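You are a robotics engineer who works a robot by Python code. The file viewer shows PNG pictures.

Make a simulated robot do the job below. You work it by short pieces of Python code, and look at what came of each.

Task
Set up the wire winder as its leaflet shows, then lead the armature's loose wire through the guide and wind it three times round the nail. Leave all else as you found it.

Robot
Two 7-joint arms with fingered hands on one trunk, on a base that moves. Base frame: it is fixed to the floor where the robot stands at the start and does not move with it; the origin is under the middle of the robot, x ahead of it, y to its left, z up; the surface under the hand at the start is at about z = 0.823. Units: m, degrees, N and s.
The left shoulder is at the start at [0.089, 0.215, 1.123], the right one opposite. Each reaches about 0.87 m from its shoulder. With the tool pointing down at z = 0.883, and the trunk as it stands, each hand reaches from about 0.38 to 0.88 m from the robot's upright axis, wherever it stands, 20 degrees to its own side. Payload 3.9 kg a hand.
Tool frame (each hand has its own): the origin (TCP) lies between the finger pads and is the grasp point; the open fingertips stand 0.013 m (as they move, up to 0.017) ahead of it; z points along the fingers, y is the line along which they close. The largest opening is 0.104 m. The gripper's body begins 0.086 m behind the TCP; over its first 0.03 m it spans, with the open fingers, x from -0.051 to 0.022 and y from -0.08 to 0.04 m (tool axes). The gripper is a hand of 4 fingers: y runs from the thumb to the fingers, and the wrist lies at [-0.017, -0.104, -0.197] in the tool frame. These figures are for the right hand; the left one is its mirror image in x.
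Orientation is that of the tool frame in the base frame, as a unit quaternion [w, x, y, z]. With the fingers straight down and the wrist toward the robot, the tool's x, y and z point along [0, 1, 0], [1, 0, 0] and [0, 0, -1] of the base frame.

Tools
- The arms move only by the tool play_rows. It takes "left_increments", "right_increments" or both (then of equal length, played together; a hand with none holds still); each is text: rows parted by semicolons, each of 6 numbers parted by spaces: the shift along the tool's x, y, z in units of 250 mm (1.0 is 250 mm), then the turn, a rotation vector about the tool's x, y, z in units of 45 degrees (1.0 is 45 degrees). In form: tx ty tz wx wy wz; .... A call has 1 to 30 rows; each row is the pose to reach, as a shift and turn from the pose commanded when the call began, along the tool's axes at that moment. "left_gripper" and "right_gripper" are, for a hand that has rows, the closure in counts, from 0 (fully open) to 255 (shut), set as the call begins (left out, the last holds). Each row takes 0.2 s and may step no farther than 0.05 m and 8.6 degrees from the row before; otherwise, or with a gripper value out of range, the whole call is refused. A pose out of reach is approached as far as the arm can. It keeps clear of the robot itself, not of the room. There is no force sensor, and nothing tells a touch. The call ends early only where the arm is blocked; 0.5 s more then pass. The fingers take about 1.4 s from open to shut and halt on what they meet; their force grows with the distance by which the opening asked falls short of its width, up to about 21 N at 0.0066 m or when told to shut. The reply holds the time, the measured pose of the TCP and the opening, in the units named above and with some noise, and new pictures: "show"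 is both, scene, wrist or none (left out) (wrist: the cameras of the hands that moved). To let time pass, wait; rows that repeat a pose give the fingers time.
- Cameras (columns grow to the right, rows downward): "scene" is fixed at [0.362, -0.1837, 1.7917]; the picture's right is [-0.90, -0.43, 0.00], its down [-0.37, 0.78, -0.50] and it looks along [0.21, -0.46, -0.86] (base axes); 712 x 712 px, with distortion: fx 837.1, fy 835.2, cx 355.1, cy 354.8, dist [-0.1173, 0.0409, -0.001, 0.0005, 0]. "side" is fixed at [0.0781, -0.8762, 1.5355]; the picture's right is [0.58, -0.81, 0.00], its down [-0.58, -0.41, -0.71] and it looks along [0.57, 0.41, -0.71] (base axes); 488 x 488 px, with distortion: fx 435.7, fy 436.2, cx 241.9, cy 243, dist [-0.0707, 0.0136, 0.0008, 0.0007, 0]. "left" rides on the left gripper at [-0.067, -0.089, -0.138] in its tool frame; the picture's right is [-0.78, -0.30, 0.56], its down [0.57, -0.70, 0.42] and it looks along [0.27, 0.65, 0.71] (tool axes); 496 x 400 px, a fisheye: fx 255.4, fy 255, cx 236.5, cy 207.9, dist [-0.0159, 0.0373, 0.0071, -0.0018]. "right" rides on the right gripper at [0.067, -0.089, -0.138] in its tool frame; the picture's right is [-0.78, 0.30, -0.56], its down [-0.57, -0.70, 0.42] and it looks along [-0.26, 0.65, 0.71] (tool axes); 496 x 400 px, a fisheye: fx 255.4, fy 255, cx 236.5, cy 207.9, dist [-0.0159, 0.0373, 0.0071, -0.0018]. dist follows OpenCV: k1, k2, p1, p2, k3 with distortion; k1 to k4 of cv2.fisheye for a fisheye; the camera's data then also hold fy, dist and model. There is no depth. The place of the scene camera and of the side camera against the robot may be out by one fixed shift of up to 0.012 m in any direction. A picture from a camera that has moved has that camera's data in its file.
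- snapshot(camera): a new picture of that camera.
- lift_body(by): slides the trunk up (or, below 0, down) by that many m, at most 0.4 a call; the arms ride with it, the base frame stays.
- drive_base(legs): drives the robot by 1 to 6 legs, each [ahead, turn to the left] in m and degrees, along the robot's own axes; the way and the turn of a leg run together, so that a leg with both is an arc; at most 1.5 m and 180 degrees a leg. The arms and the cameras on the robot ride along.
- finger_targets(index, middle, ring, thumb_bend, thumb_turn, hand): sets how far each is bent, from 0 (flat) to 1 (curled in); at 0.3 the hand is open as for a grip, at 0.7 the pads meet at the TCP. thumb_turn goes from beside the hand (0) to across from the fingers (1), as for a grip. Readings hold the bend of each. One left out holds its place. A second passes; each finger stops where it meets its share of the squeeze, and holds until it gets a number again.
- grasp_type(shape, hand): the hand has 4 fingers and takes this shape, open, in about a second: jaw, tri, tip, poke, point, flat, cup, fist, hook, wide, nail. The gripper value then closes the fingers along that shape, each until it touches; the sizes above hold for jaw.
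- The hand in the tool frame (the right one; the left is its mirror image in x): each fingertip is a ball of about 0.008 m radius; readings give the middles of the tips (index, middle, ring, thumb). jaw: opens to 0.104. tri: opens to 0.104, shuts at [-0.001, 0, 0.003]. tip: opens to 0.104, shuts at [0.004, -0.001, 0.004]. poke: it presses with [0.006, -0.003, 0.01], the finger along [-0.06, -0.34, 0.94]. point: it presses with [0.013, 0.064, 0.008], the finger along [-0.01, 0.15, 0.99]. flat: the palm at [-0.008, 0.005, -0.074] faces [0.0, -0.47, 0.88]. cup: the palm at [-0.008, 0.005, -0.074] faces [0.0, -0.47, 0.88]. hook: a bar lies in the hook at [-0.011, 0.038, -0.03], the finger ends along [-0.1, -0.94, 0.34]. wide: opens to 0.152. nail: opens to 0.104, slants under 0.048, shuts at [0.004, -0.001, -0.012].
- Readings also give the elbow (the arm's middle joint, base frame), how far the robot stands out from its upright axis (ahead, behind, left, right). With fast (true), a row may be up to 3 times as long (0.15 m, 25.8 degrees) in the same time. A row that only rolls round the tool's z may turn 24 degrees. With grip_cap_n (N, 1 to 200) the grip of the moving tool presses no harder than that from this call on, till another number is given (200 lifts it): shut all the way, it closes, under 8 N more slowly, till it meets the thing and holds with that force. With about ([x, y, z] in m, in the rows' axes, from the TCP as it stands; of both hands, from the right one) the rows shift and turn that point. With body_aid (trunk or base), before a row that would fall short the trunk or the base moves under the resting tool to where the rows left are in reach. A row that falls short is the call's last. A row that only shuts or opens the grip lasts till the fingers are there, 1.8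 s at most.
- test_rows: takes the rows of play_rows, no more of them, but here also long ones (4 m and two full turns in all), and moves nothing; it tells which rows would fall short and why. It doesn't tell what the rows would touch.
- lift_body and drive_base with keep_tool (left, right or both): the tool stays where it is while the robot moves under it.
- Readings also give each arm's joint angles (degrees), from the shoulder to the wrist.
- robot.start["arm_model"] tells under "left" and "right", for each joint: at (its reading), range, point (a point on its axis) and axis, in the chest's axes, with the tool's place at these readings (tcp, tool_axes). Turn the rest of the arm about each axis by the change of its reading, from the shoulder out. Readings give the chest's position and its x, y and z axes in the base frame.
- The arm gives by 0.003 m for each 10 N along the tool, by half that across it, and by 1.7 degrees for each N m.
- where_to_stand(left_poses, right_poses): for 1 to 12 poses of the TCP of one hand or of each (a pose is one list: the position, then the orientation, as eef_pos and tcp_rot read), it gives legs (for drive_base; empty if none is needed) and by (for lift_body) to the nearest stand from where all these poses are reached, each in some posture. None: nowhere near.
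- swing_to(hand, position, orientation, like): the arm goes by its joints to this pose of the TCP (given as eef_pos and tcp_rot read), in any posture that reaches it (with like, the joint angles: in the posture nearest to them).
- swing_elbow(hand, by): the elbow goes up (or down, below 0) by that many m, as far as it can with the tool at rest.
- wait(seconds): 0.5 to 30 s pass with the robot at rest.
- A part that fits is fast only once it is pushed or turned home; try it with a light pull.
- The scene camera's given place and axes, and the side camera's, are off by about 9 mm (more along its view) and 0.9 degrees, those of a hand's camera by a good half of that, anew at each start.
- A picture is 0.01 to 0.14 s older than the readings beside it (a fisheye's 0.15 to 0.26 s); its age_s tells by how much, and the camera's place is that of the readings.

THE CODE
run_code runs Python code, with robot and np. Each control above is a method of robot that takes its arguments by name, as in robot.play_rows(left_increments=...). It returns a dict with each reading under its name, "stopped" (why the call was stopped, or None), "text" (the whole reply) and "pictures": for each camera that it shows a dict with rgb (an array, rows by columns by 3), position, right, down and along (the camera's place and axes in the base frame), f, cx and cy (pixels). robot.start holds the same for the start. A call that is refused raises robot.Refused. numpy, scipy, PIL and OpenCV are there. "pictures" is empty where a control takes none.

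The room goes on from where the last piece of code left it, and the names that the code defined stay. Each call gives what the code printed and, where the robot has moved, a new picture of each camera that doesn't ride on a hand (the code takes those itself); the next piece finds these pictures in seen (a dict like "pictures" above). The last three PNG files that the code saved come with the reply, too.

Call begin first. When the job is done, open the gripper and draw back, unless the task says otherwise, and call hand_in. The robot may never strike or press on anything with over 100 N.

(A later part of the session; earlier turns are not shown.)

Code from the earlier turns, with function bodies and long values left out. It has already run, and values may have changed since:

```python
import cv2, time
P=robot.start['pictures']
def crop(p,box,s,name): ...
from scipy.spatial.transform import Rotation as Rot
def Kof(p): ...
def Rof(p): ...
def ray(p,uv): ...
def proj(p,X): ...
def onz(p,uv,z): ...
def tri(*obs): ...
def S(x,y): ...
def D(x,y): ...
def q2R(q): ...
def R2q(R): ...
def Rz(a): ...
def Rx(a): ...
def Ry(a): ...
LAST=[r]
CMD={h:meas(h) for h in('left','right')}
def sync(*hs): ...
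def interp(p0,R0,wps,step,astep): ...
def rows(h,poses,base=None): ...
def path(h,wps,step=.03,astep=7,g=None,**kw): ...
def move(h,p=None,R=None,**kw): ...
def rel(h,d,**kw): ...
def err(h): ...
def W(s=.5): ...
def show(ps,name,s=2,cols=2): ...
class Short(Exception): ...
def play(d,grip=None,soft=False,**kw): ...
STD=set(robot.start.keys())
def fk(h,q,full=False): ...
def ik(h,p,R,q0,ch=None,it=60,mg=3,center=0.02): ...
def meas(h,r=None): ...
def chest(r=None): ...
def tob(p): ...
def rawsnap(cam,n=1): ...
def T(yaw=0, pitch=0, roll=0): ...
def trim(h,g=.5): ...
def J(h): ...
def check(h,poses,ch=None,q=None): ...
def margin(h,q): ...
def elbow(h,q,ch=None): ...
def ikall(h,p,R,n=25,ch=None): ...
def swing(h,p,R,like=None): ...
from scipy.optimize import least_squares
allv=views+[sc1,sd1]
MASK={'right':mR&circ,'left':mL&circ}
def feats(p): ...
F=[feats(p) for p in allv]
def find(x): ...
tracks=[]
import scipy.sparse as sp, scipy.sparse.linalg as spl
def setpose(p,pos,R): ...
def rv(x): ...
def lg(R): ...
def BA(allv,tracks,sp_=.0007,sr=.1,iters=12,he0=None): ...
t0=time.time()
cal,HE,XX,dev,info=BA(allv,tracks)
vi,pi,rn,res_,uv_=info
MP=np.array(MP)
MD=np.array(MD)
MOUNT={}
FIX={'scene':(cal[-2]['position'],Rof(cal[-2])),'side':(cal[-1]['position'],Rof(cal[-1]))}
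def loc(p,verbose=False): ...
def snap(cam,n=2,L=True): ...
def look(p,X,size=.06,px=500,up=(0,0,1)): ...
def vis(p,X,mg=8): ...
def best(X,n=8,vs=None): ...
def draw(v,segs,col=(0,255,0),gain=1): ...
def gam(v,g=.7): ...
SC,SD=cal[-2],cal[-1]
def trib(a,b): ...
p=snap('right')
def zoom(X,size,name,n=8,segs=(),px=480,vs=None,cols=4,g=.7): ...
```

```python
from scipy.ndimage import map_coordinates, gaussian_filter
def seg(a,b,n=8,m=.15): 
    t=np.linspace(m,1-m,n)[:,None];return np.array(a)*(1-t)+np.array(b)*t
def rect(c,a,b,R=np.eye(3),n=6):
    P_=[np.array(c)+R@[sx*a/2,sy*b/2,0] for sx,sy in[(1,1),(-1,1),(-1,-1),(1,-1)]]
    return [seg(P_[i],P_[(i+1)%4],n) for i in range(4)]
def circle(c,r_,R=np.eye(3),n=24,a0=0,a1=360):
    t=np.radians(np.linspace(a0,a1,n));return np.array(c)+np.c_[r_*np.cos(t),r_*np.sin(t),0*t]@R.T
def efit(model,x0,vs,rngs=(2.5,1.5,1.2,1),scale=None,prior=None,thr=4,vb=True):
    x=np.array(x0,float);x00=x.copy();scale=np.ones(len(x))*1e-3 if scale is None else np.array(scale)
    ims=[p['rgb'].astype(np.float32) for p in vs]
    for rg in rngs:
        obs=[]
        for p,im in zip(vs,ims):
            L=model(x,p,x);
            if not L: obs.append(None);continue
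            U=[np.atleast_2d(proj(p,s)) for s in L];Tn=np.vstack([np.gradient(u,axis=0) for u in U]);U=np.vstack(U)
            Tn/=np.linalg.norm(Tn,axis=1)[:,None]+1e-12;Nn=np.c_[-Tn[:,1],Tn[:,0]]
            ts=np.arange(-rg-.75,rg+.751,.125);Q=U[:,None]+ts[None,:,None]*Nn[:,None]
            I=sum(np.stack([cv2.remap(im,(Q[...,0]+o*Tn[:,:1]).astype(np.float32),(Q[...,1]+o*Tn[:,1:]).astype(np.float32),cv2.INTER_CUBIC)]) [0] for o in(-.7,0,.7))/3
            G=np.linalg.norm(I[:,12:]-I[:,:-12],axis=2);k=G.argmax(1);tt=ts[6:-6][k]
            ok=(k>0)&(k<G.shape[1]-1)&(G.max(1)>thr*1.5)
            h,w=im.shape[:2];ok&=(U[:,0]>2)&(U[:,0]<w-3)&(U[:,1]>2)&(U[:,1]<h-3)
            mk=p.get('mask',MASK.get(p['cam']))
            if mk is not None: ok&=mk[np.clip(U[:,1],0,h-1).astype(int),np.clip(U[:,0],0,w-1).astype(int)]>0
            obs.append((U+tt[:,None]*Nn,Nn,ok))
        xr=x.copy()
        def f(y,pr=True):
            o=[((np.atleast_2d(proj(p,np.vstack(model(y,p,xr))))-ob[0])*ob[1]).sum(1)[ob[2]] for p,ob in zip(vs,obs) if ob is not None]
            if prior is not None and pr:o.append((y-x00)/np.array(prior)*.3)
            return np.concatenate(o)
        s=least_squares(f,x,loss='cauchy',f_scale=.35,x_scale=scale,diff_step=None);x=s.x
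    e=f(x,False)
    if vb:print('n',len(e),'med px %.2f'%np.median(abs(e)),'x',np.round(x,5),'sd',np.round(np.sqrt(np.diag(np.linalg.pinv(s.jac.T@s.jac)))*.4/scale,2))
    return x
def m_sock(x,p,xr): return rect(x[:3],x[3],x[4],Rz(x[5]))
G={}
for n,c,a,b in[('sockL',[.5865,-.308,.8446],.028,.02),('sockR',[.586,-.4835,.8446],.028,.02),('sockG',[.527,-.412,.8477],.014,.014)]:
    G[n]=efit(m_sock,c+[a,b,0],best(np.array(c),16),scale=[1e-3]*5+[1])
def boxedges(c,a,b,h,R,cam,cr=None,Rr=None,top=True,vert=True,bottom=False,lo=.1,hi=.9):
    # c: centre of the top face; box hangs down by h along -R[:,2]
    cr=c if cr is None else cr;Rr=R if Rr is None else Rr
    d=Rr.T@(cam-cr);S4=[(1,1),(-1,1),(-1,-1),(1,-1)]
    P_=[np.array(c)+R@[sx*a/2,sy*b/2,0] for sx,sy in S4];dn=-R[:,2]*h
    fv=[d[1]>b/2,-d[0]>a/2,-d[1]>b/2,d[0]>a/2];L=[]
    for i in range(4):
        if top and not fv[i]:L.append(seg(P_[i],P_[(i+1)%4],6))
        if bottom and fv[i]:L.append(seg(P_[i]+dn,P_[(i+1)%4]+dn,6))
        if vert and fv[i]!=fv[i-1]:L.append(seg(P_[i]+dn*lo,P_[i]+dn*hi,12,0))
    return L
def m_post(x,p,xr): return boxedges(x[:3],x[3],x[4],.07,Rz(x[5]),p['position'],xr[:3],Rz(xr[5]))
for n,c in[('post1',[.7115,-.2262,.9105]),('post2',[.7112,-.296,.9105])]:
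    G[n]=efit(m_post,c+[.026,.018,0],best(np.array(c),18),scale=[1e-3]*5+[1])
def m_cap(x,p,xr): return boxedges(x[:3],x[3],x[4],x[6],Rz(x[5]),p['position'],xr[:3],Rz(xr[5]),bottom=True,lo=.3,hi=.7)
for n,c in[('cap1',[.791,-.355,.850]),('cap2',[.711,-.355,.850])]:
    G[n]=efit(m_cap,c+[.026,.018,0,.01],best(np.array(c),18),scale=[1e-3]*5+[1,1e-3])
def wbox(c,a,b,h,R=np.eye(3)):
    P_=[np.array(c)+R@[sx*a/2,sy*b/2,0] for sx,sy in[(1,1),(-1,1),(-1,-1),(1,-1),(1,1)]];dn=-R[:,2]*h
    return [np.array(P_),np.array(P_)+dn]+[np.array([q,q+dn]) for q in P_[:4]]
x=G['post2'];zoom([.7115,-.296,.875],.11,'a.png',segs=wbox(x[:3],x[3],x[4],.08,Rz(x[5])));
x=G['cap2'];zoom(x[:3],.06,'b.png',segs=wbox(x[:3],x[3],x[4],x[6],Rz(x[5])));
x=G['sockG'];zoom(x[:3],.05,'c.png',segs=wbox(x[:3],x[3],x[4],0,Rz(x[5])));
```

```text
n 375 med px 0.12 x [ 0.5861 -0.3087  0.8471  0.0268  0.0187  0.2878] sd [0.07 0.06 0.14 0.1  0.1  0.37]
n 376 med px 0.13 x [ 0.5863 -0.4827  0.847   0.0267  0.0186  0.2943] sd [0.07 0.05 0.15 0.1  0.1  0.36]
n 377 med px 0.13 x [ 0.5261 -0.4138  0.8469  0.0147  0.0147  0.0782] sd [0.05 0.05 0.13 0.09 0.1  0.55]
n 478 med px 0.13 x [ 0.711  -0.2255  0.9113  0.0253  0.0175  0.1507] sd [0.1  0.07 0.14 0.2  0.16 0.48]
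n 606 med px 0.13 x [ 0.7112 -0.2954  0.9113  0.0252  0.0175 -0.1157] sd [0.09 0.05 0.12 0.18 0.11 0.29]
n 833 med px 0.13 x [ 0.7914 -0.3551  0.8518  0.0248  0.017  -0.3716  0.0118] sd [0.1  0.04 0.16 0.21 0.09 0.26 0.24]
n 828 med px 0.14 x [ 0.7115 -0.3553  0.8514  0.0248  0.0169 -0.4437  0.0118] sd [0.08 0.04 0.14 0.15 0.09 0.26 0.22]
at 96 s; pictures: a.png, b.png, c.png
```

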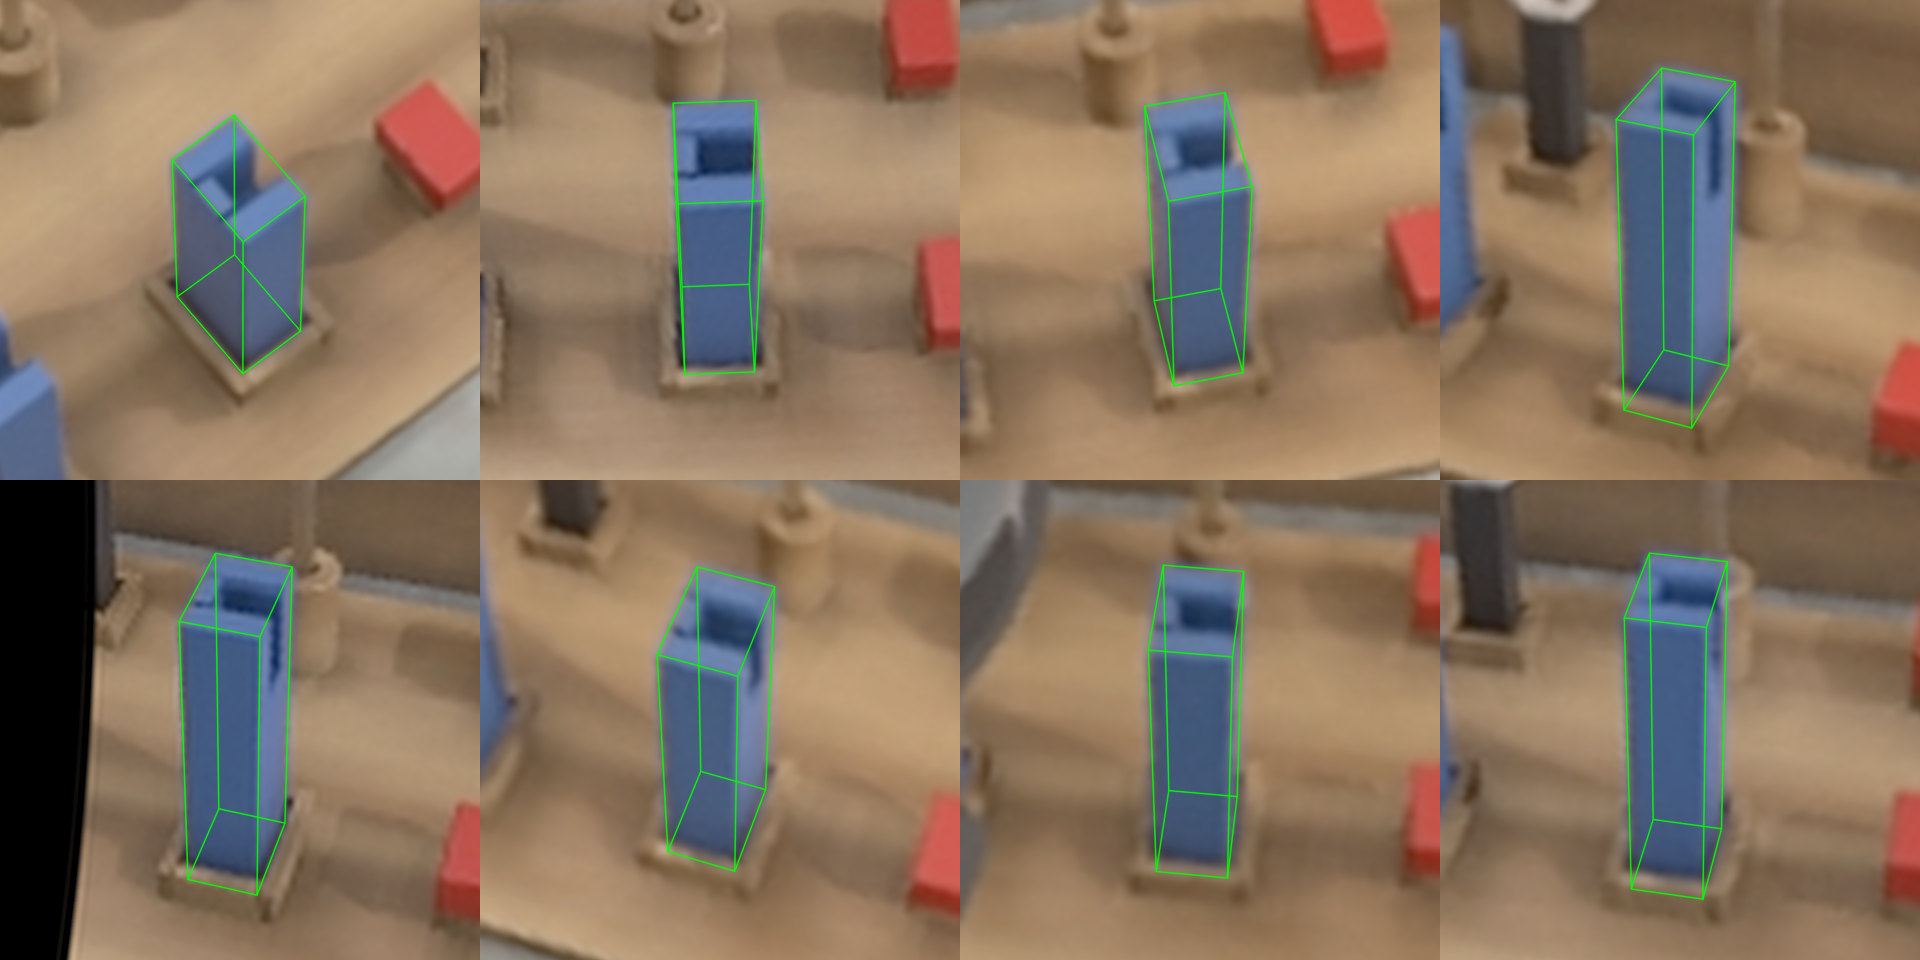

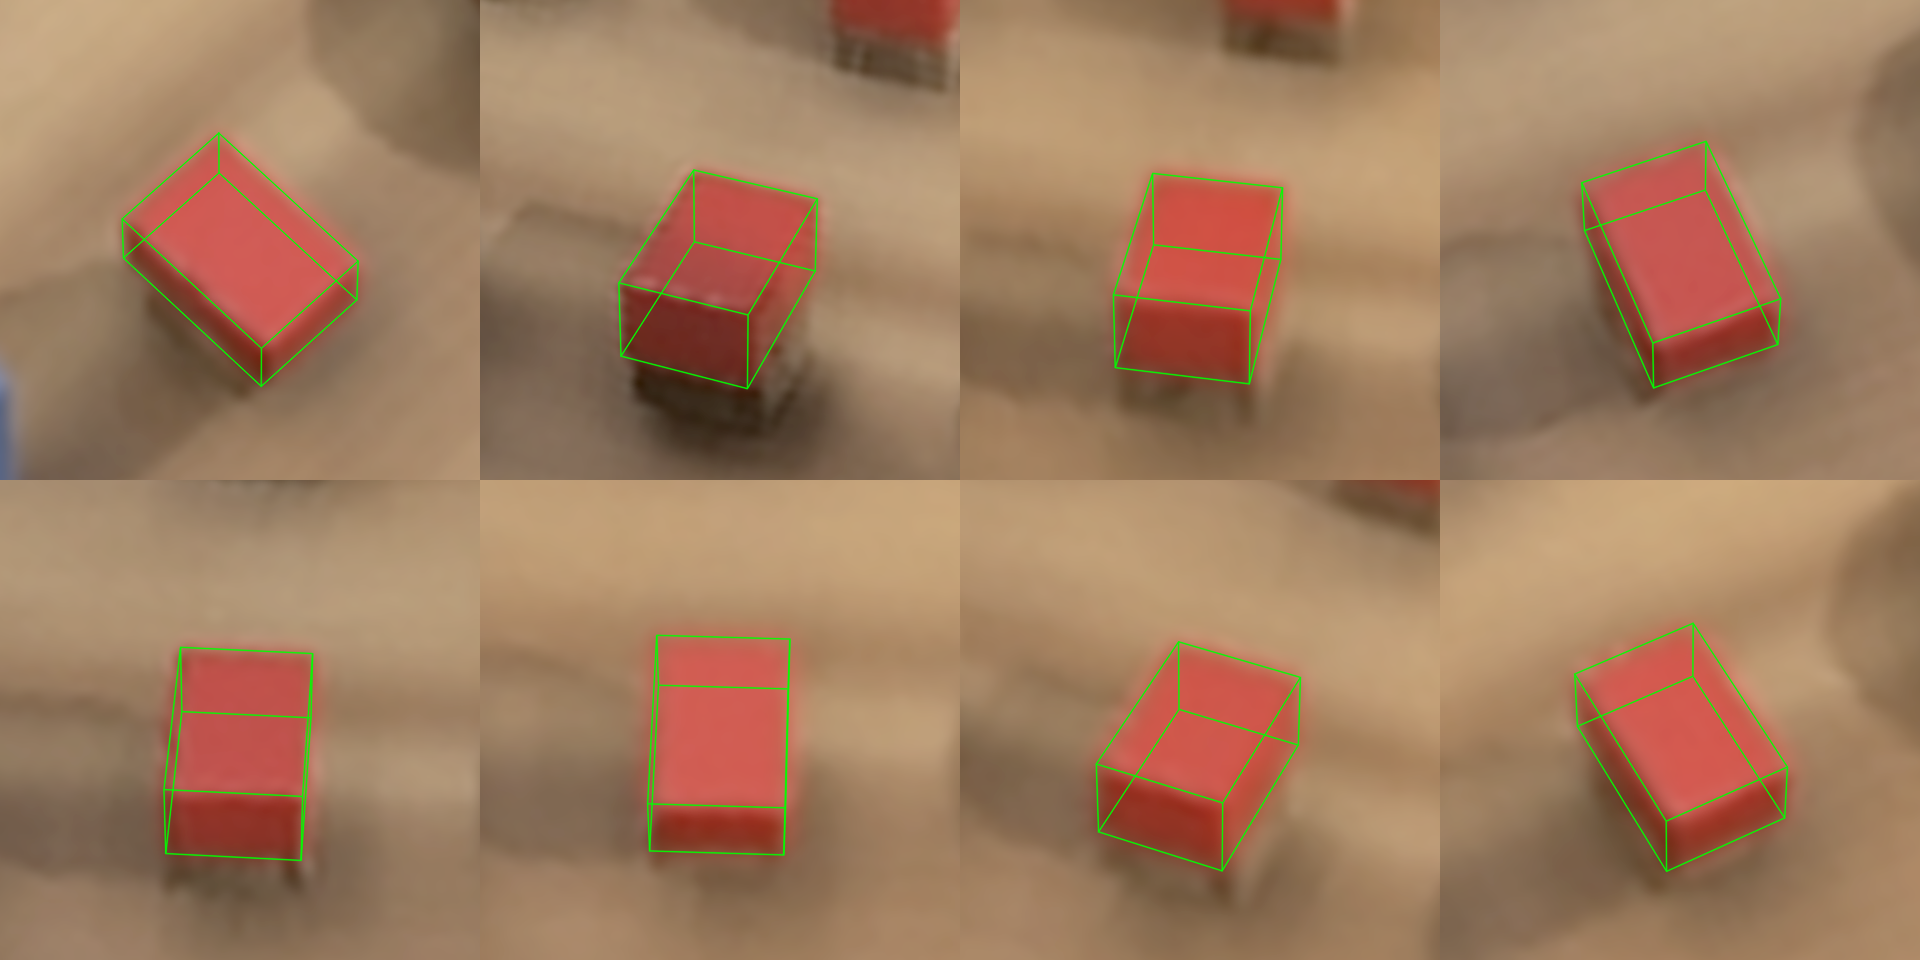

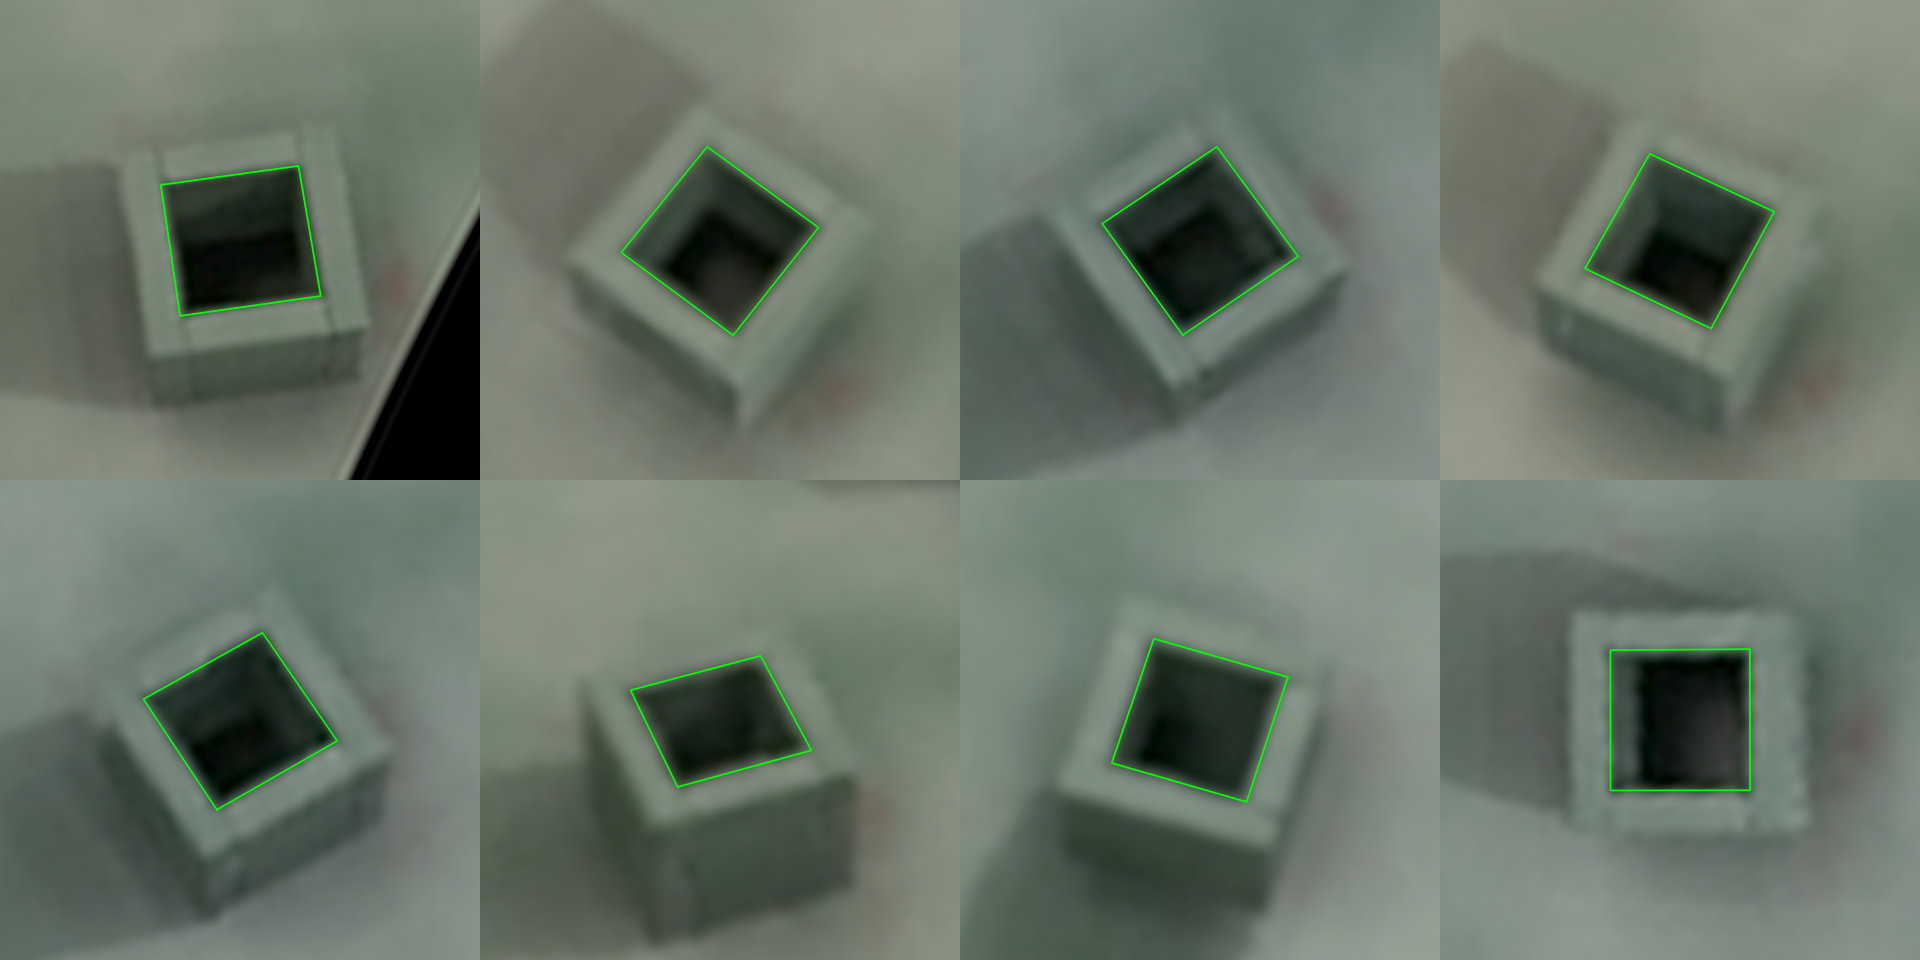

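```python
La=zoom([.797,-.495,.852],.22,'a.png',n=6,px=640,cols=3);zoom([.7105,-.4304,.848],.075,'b.png');zoom([.469,-.4405,.845],.06,'c.png');
# leaflet plane from map points
m=(XX[:,1]<-.2)&(XX[:,1]>-.62)&(XX[:,2]>.95)&(XX[:,0]>.83)&(XX[:,0]<1.1)
A=np.c_[np.ones(m.sum()),XX[m,2]];s=least_squares(lambda k:A@k-XX[m,0],[.4,.5],loss='cauchy',f_scale=.002);print('leaflet u=',s.x,m.sum())
print('corner',trib((161,429),D(474,432)),trib((412,217),D(916,800)))
print('riser',trib((410,254),D(880,900)))
m=(abs(XX[:,2]-.826)<.012)&(XX[:,0]>.4)&(XX[:,0]<.85);print(np.histogram(XX[m,2],bins=np.arange(.815,.838,.001)))
```

```text
leaflet u= [0.3094 0.5765] 495
corner (array([ 0.8425, -0.1881,  0.927 ]), array([0.0007, 0.0007])) (array([ 0.8443, -0.605 ,  0.9247]), array([0.0018, 0.0018]))
riser (array([ 0.8453, -0.6123,  0.8312]), array([0.0024, 0.0024]))
(array([ 3,  5,  6,  8,  4, 10,  9, 11, 16, 20, 17, 19, 22, 28, 36, 20, 24, 20, 20, 11, 14, 10,  8]), array([0.815, 0.816, 0.817, 0.818, 0.819, 0.82 , 0.821, 0.822, 0.823, 0.824, 0.825, 0.826, 0.827, 0.828, 0.829, 0.83 , 0.831, 0.832, 0.833, 0.834,
       0.835, 0.836, 0.837, 0.838]))
at 96 s; pictures: a.png, b.png, c.png
```

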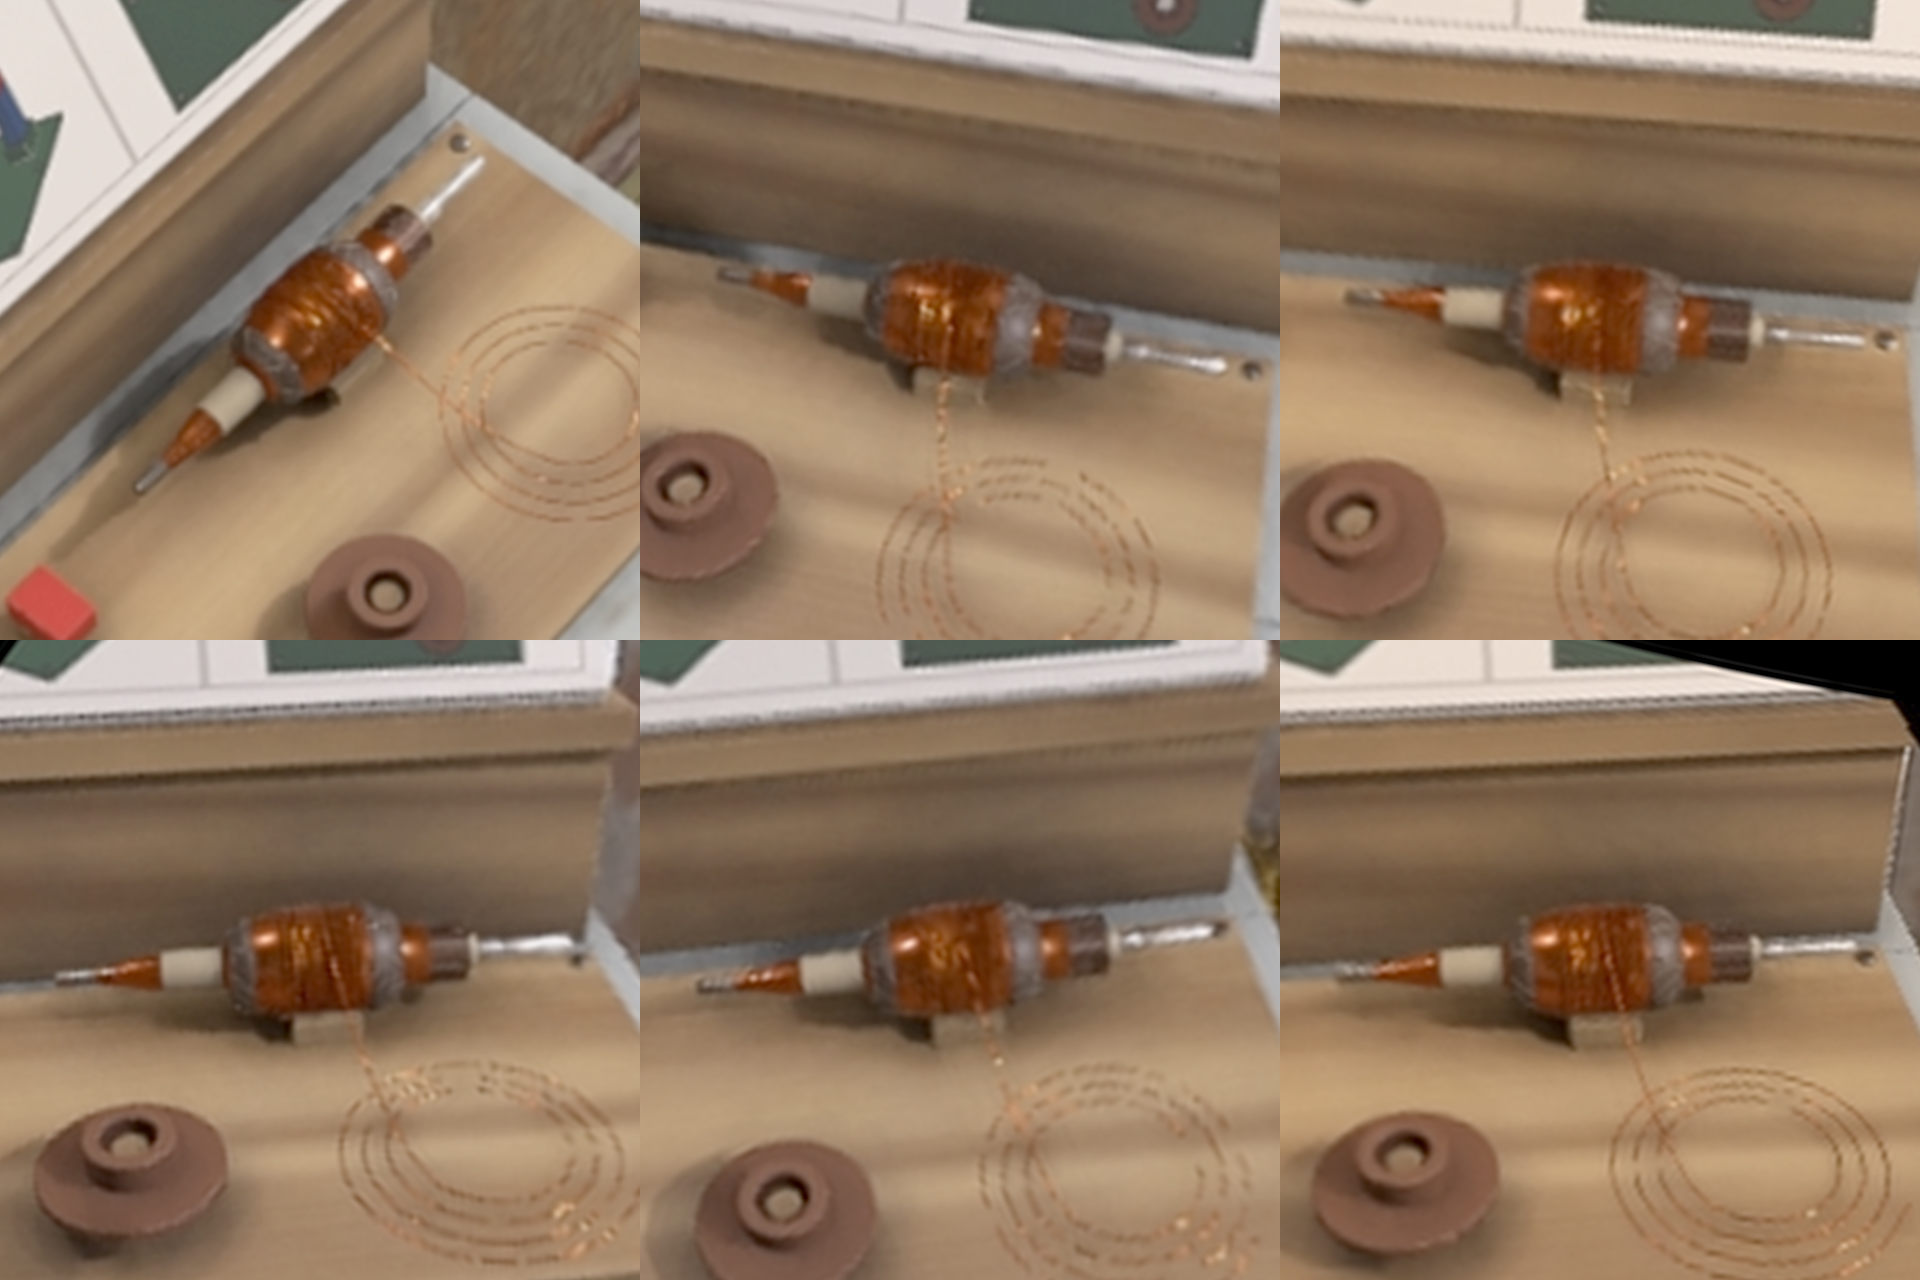

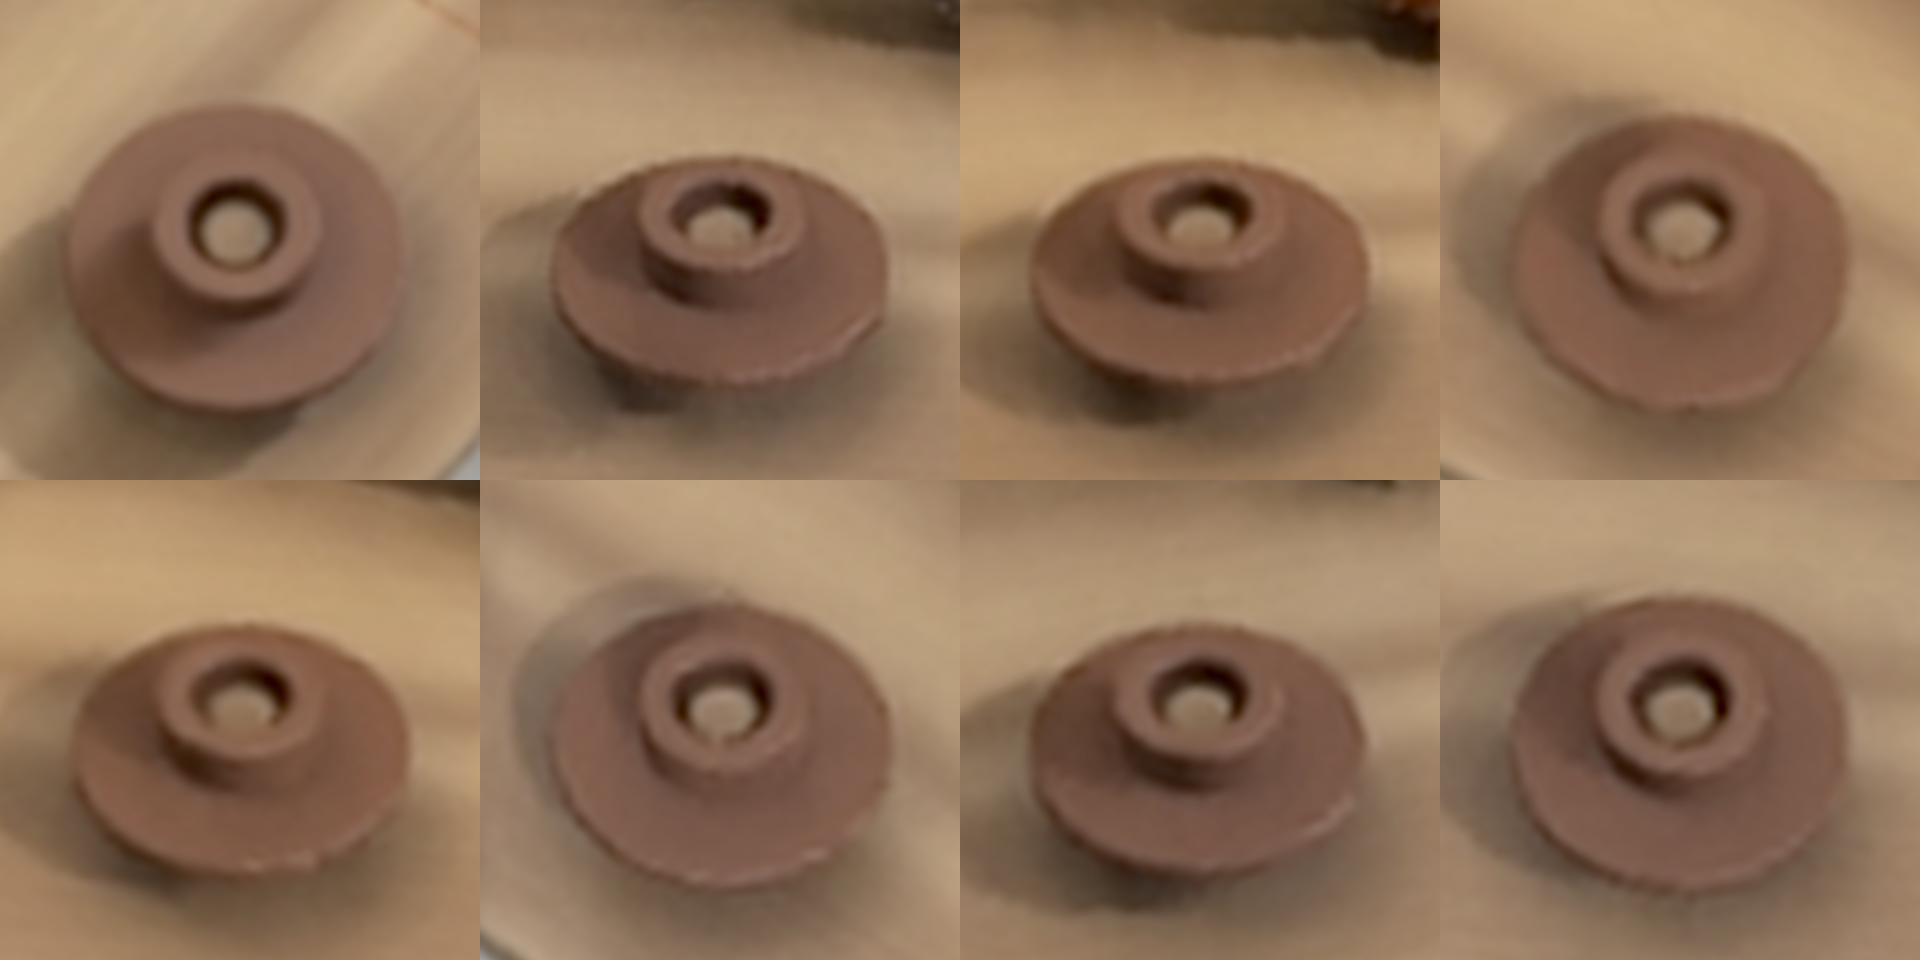

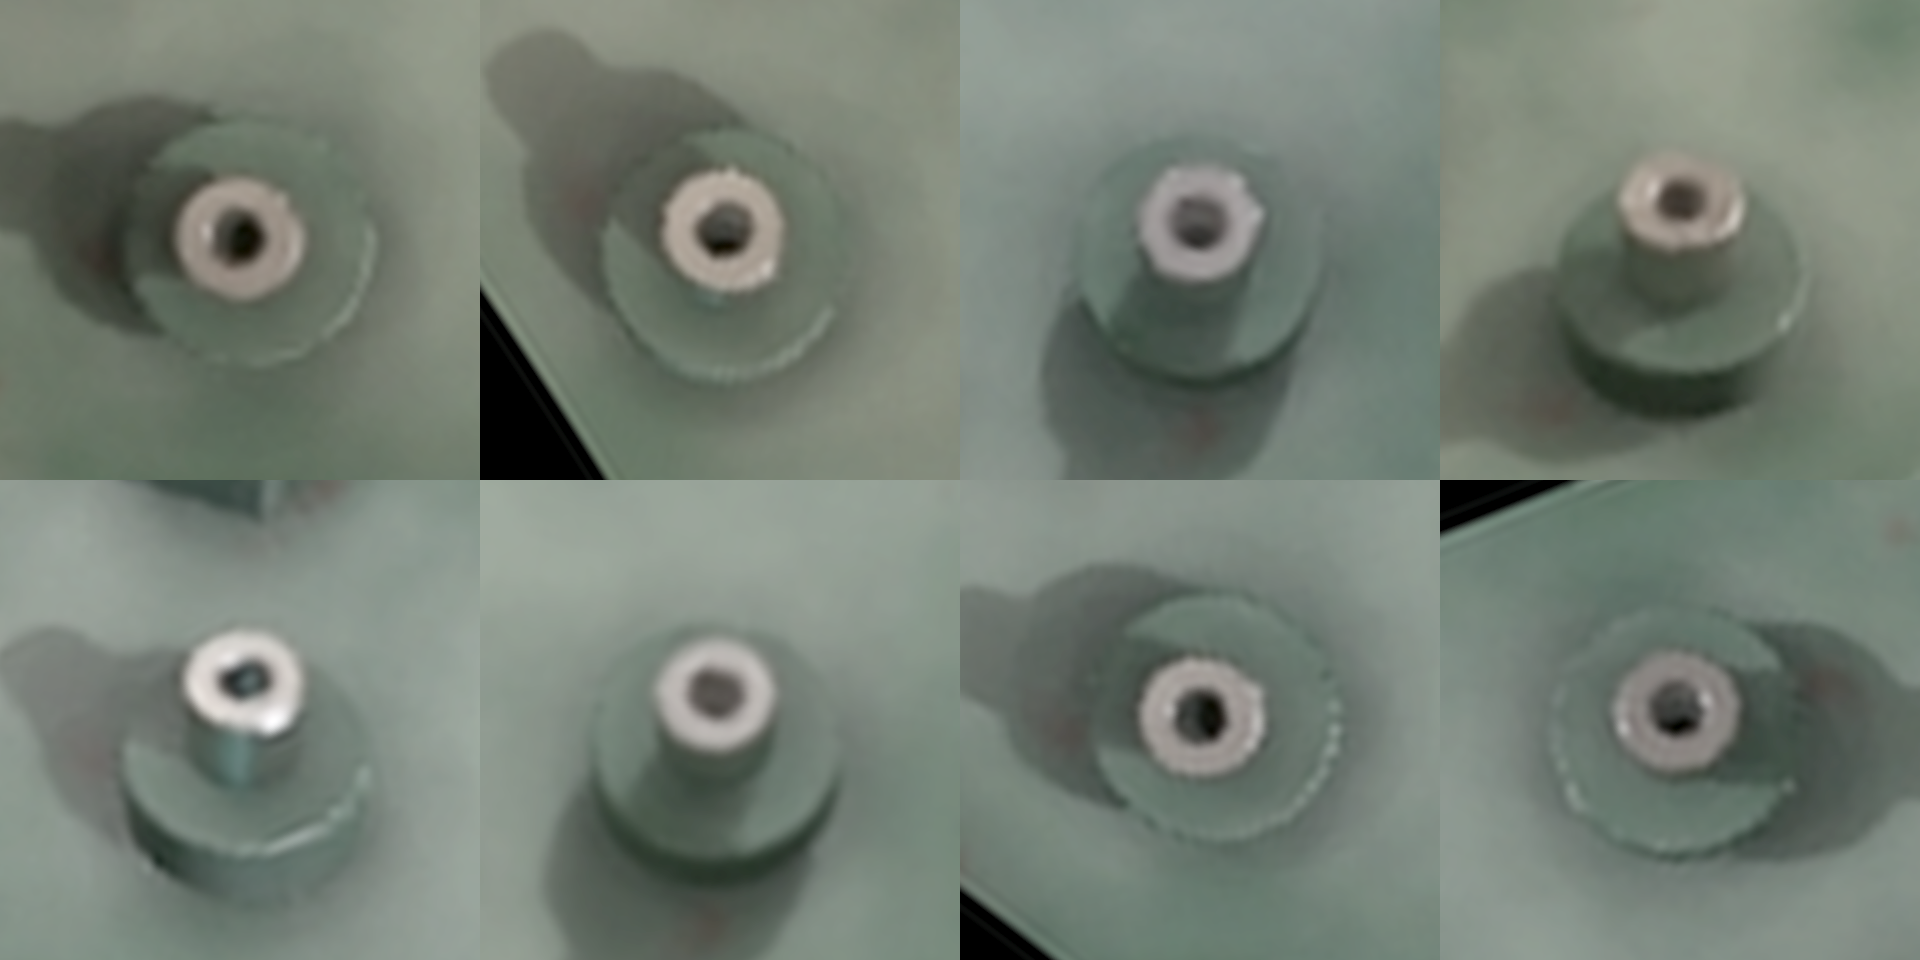

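```python
def trace(h,wps,q,ch,step=.04,astep=12):
    q=np.array(q,float);mm=99;me=0
    for p_,R_ in interp(np.array(wps[0][0],float),wps[0][1],wps[1:],step,astep):
        q,e=ik(h,p_,R_,q,ch,it=35);mm=min(mm,margin(h,q));me=max(me,e)
        if e>.003:break
    return q,mm,me
c0,C0=chest()
wps=[([.711,-.295,.897],T(90)),([.711,-.295,.96],T(90)),([.62,-.42,.97],T(0)),([.586,-.483,.96],T(-90)),([.586,-.483,.897],T(-90))]
t0=time.time()
for h in('right','left'):
  for du,dz in[(.12,0),(.12,.15),(.12,.25)]:
    ch=(c0+[du,0,dz],C0)
    for q in ikall(h,*wps[0],n=10,ch=ch):
        q2,mm,me=trace(h,wps,q,ch);print(h,du,dz,np.round(q),np.round(q2),round(mm),round(me*1000,1))
print(time.time()-t0)
```

```text
right 0.12 0 [ 79.  21. -58.  64.  98. -68. -39.] [ 125.   33. -119.  107.  115.  -85.  167.] 5 0.1
right 0.12 0 [ 84.  21. -76.  40. -58.  65. 116.] [ 138.   40. -144.   98.  -18.   15.  169.] 3 10.9
right 0.12 0 [ 65.   4. -25.  61.  63. -87. -43.] [ 125.   33. -119.  107.  115.  -85.  167.] 5 0.1
right 0.12 0 [ 118.    7. -141.   45. -156.  -56.  -78.] [ 147.   20. -144.   92. -161.  -19.  -35.] 3 3.8
right 0.12 0.15 [  80.   10. -109.   28.  -21.   52.   96.] [ 120.    9. -136.   97.  121.  -62.  169.] 3 0.1
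right 0.12 0.15 [ 60.   1. -35.  47.  67. -71. -55.] [ 120.    9. -136.   97.  121.  -62.  169.] 3 0.1
right 0.12 0.15 [ 71.   7. -69.  21. -65.  60. 101.] [ 120.    9. -136.   97.  121.  -62.  169.] 3 0.1
right 0.12 0.15 [  97.   -3. -143.   27. -159.  -52.  -82.] [  94.   27. -111.   77.  -89.   89.  -24.] 3 3.0
left 0.12 0 [ 106.   28. -112.   54.  -81.   97.  -51.] [  90.   53.  -76.   98.  -87.   51. -169.] 3 9.9
left 0.12 0.15 [  87.   18. -106.   42.  -95.   91.  -48.] [ 101.   47. -110.   95.  -88.   21. -169.] 3 62.9
left 0.12 0.15 [ 47. -19.  17.  64. 121. 106. -92.] [  16.  -12.  -19.  109.  161.   90. -169.] 3 34.5
left 0.12 0.25 [  74.    8. -106.   44.   77.  -86.  148.] [ 50.  26. -72.  84.  76. -46. -33.] 18 0.1
left 0.12 0.25 [ 61.   6. -77.  40.  46. -95. 141.] [ 50.  26. -72.  84.  76. -46. -33.] 9 0.1
left 0.12 0.25 [ 53.  -8. -34.  26.  -2. -94. 128.] [ 47.  24. -67.  84.  73. -49. -34.] 8 0.1
left 0.12 0.25 [  73.    2.  -96.   13. -110.   84.  -57.] [  85.   39. -106.   86. -100.   18. -169.] 3 61.4
left 0.12 0.25 [ 51. -17.  26.  42. 119.  92. -79.] [   8.  -12.  -19.  101.  161.   74. -169.] 3 28.5
10.527514457702637
at 96 s; pictures: none, as the robot has not moved
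```

```python
L0=tob(P['left']);R0_=Rof(L0);L0=setpose(L0,L0['position']+R0_@HE['left'][:3],R0_@rv(HE['left'][3:]))
print(tri((L0,(922/2,697/2)),(SD,(64,169))),tri((L0,(735/2,738/2)),(SD,(51,152))))
print(tri((L0,(657/2,270/2)),(SD,(171,112))))
move('left',[.52,-.17,1.10],T(0));move('right',[.52,-.65,1.08],T(0))
def body(by=None,legs=None,keep='both'):
    if by is not None: r=robot.lift_body(by=by,keep_tool=keep)
    else: r=robot.drive_base(legs=legs,keep_tool=keep)
    LAST[0]=r
    for k in r:
        if k not in STD and 'joints allow' not in k: print('NOTE',k,r[k])
    print(r['stopped'],chest()[0],err('left'),err('right'),J('left'),J('right'))
body(by=.22);body(legs=[[.12,0]])
```

```text
(array([0.4896, 0.0128, 1.0018]), array([0.0017, 0.0017])) (array([0.4887, 0.1011, 0.9966]), array([0.0016, 0.0016]))
(array([0.7806, 0.0822, 1.0043]), array([0.0008, 0.0008]))
None [-0.039  -0.3988  1.3207] (array([0.4, 1.9, 0. ]), array([-0.09,  0.07, -0.12])) (array([ 0.1, -0.7,  0.2]), array([-0.  ,  0.  , -0.06])) [88.2, 86.9, -93.1, 110.4, -108.9, 48.4, -126.4] [85.9, 87.7, -94.4, 109.3, -110.2, 44.8, -127.6]
None [ 0.0793 -0.3983  1.3199] (array([-0.6,  0.5,  0.1]), array([-0.09,  0.07, -0.12])) (array([-0.9, -1.1,  1.3]), array([-0.  ,  0.  , -0.06])) [86.3, 105.1, -91.4, 136.0, -115.5, 51.6, -117.6] [83.2, 106.8, -93.1, 135.0, -118.3, 47.4, -119.0]
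at 106 s; pictures: scene, side
```

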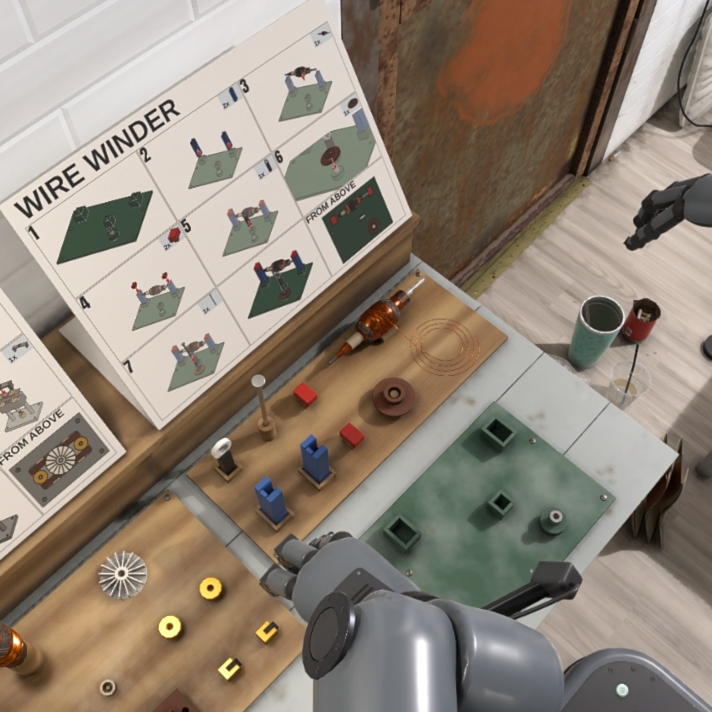

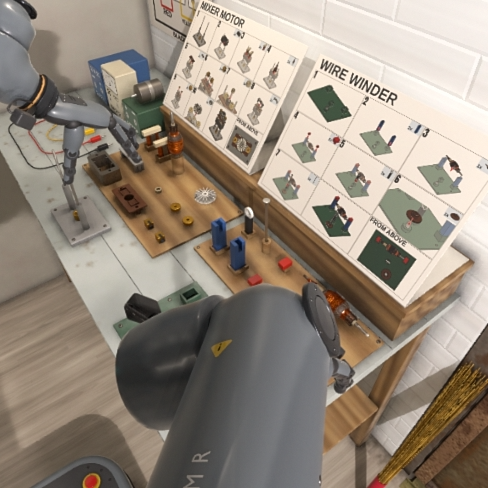

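```python
def shape(h,s):
    LAST[0]=robot.grasp_type(shape=s,hand=h);return LAST[0]
def grip(h,g,n=1,**kw):
    r=play({h:[CMD[h]]*n},grip={h:g},**kw);return r
def tips(h): return np.array(LAST[0][h+'_fingertips'])
def wid(h): return LAST[0][h+'_grip_width']
move('left',[.62,-.33,1.05],T(0));move('right',[.54,-.60,1.02],T(20,15))
TAB={};pics=[]
for s in('tri','tip','nail','jaw'):
    shape('left',s);TAB[s]=[]
    for g in(0,100,150,180,210,235,255):
        r=grip('left',g);TAB[s].append((g,wid('left'),tips('left')));print(s,g,wid('left'),r['left_bend'],np.round(tips('left')*1000,1).tolist())
        if g in(150,255):pics.append(look(snap('right',1,False),CMD['left'][0]+[0,0,.05],.22,480))
show([gam(p) for p in pics],'a.png',1,4)
```

```text
tri 0 0.1038 [0.3, 0.3, 0.95, 0.3, 0.98] [[-12.2, 59.6, 3.7], [10.3, 59.2, 4.5], [29.8, -6.1, -54.2], [-0.1, -60.3, 1.1]]
tri 100 0.064 [0.46, 0.46, 0.95, 0.45, 0.99] [[-9.9, 39.4, 3.2], [10.5, 40.3, 4.0], [29.8, -6.1, -54.2], [-0.4, -40.0, 2.6]]
tri 150 0.0398 [0.55, 0.54, 0.95, 0.55, 1.0] [[-9.3, 27.9, 4.1], [10.8, 27.8, 3.7], [29.8, -6.1, -54.2], [0.2, -26.2, 3.0]]
tri 180 0.0283 [0.58, 0.59, 0.95, 0.59, 1.0] [[-8.1, 23.8, 3.5], [11.0, 23.1, 3.8], [29.8, -6.1, -54.2], [0.2, -22.1, 2.3]]
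tri 210 0.0169 [0.65, 0.67, 0.97, 0.63, 1.0] [[-8.1, 15.5, 3.0], [10.8, 12.9, 2.1], [29.9, -6.8, -56.0], [-0.6, -10.2, 0.7]]
tri 235 0.0098 [0.69, 0.68, 0.95, 0.66, 1.0] [[-7.8, 11.0, 3.4], [10.8, 11.8, 2.7], [29.9, -6.2, -53.8], [0.0, -10.9, 2.3]]
tri 255 0.0002 [0.71, 0.72, 0.96, 0.7, 1.0] [[-7.0, 3.9, 4.4], [10.6, 0.7, 3.7], [29.8, -7.5, -55.0], [0.0, -4.9, 2.4]]
tip 0 0.1021 [0.31, 0.93, 0.95, 0.3, 0.98] [[-11.9, 57.2, 3.0], [10.8, -2.9, -46.1], [30.4, -7.1, -53.6], [-0.4, -60.7, 0.8]]
tip 100 0.0649 [0.46, 0.93, 0.95, 0.44, 0.99] [[-9.1, 37.8, 3.1], [10.8, -2.9, -46.1], [30.4, -7.1, -53.6], [0.2, -40.4, 2.9]]
tip 150 0.0408 [0.55, 0.93, 0.95, 0.54, 1.0] [[-9.1, 27.3, 4.0], [10.8, -2.9, -46.1], [30.4, -7.1, -53.6], [-0.6, -30.2, 2.8]]
tip 180 0.0311 [0.59, 0.93, 0.95, 0.59, 1.0] [[-8.3, 21.7, 4.0], [10.8, -2.9, -46.1], [30.4, -7.1, -53.6], [-1.1, -24.5, 3.1]]
tip 210 0.0173 [0.65, 0.93, 0.95, 0.64, 1.0] [[-7.7, 15.8, 4.3], [10.7, -3.8, -45.6], [30.4, -7.1, -53.6], [0.3, -14.8, 2.3]]
tip 235 0.0094 [0.68, 0.93, 0.95, 0.67, 1.0] [[-7.9, 10.8, 3.3], [10.7, -3.8, -45.6], [30.4, -7.1, -53.6], [0.3, -13.0, 2.8]]
tip 255 0.0001 [0.71, 0.93, 0.95, 0.7, 1.0] [[-7.1, 3.5, 3.2], [10.7, -3.8, -45.6], [30.4, -7.1, -53.6], [0.7, -6.5, 2.8]]
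nail 0 0.0954 [0.32, 0.93, 0.95, 0.35, 0.97] [[-11.9, 56.0, 4.1], [10.7, -3.8, -45.6], [30.4, -7.1, -53.6], [0.3, -60.2, 0.4]]
nail 100 0.0665 [0.58, 0.95, 0.97, 0.5, 1.0] [[-10.2, 26.3, 1.8], [10.6, -2.5, -48.9], [29.8, -7.1, -57.3], [-0.5, -28.4, -3.3]]
nail 150 0.041 [0.67, 0.93, 0.96, 0.42, 1.0] [[-10.1, 26.4, -12.0], [11.7, -4.0, -47.1], [30.0, -7.0, -54.9], [-0.3, -27.7, -13.0]]
nail 180 0.0297 [0.7, 0.93, 0.95, 0.5, 1.0] [[-8.9, 21.9, -12.2], [11.1, -4.8, -46.3], [30.6, -7.4, -54.0], [0.3, -23.6, -12.9]]
nail 210 0.0183 [0.73, 0.93, 0.96, 0.5, 1.0] [[-8.4, 14.4, -12.8], [11.2, -2.3, -47.3], [30.1, -6.4, -55.4], [-0.4, -17.3, -14.1]]
nail 235 0.0069 [0.74, 0.93, 0.95, 0.5, 1.0] [[-8.0, 9.9, -12.2], [10.7, -4.3, -46.6], [29.5, -5.9, -53.5], [-0.9, -11.8, -12.8]]
nail 255 0.0 [0.77, 0.94, 0.96, 0.56, 1.0] [[-6.9, 3.2, -13.0], [10.7, -3.2, -47.4], [29.7, -7.1, -55.2], [0.3, -6.3, -13.9]]
jaw 0 0.1039 [0.3, 0.3, 0.3, 0.3, 0.98] [[-12.1, 59.1, 2.7], [10.7, 59.4, 4.2], [34.7, 59.5, -0.4], [0.4, -60.1, -0.2]]
jaw 100 0.0668 [0.45, 0.45, 0.46, 0.44, 0.99] [[-10.0, 40.9, 4.0], [11.7, 40.3, 3.5], [33.2, 39.2, -0.3], [-0.2, -40.2, 3.4]]
jaw 150 0.0417 [0.54, 0.54, 0.53, 0.55, 1.0] [[-8.8, 29.2, 4.3], [10.8, 29.2, 4.0], [32.3, 29.5, -0.3], [1.0, -29.9, 2.8]]
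jaw 180 0.0306 [0.58, 0.58, 0.58, 0.58, 1.0] [[-8.4, 23.0, 4.2], [11.0, 23.2, 4.6], [32.5, 23.6, 0.2], [0.0, -23.6, 3.4]]
jaw 210 0.0169 [0.63, 0.62, 0.63, 0.63, 1.0] [[-7.7, 16.5, 3.8], [10.4, 18.3, 4.9], [30.6, 17.1, 0.2], [0.3, -17.0, 2.6]]
jaw 235 0.0073 [0.68, 0.67, 0.67, 0.68, 1.0] [[-7.7, 10.8, 4.1], [11.7, 12.3, 3.6], [29.8, 11.9, 0.3], [0.1, -12.1, 3.0]]
jaw 255 0.0 [0.71, 0.71, 0.71, 0.7, 1.0] [[-6.7, 5.9, 3.7], [10.2, 3.5, 3.0], [30.7, 4.4, 0.0], [-0.3, -3.3, 1.7]]
at 143 s; pictures: scene, side, a.png
```

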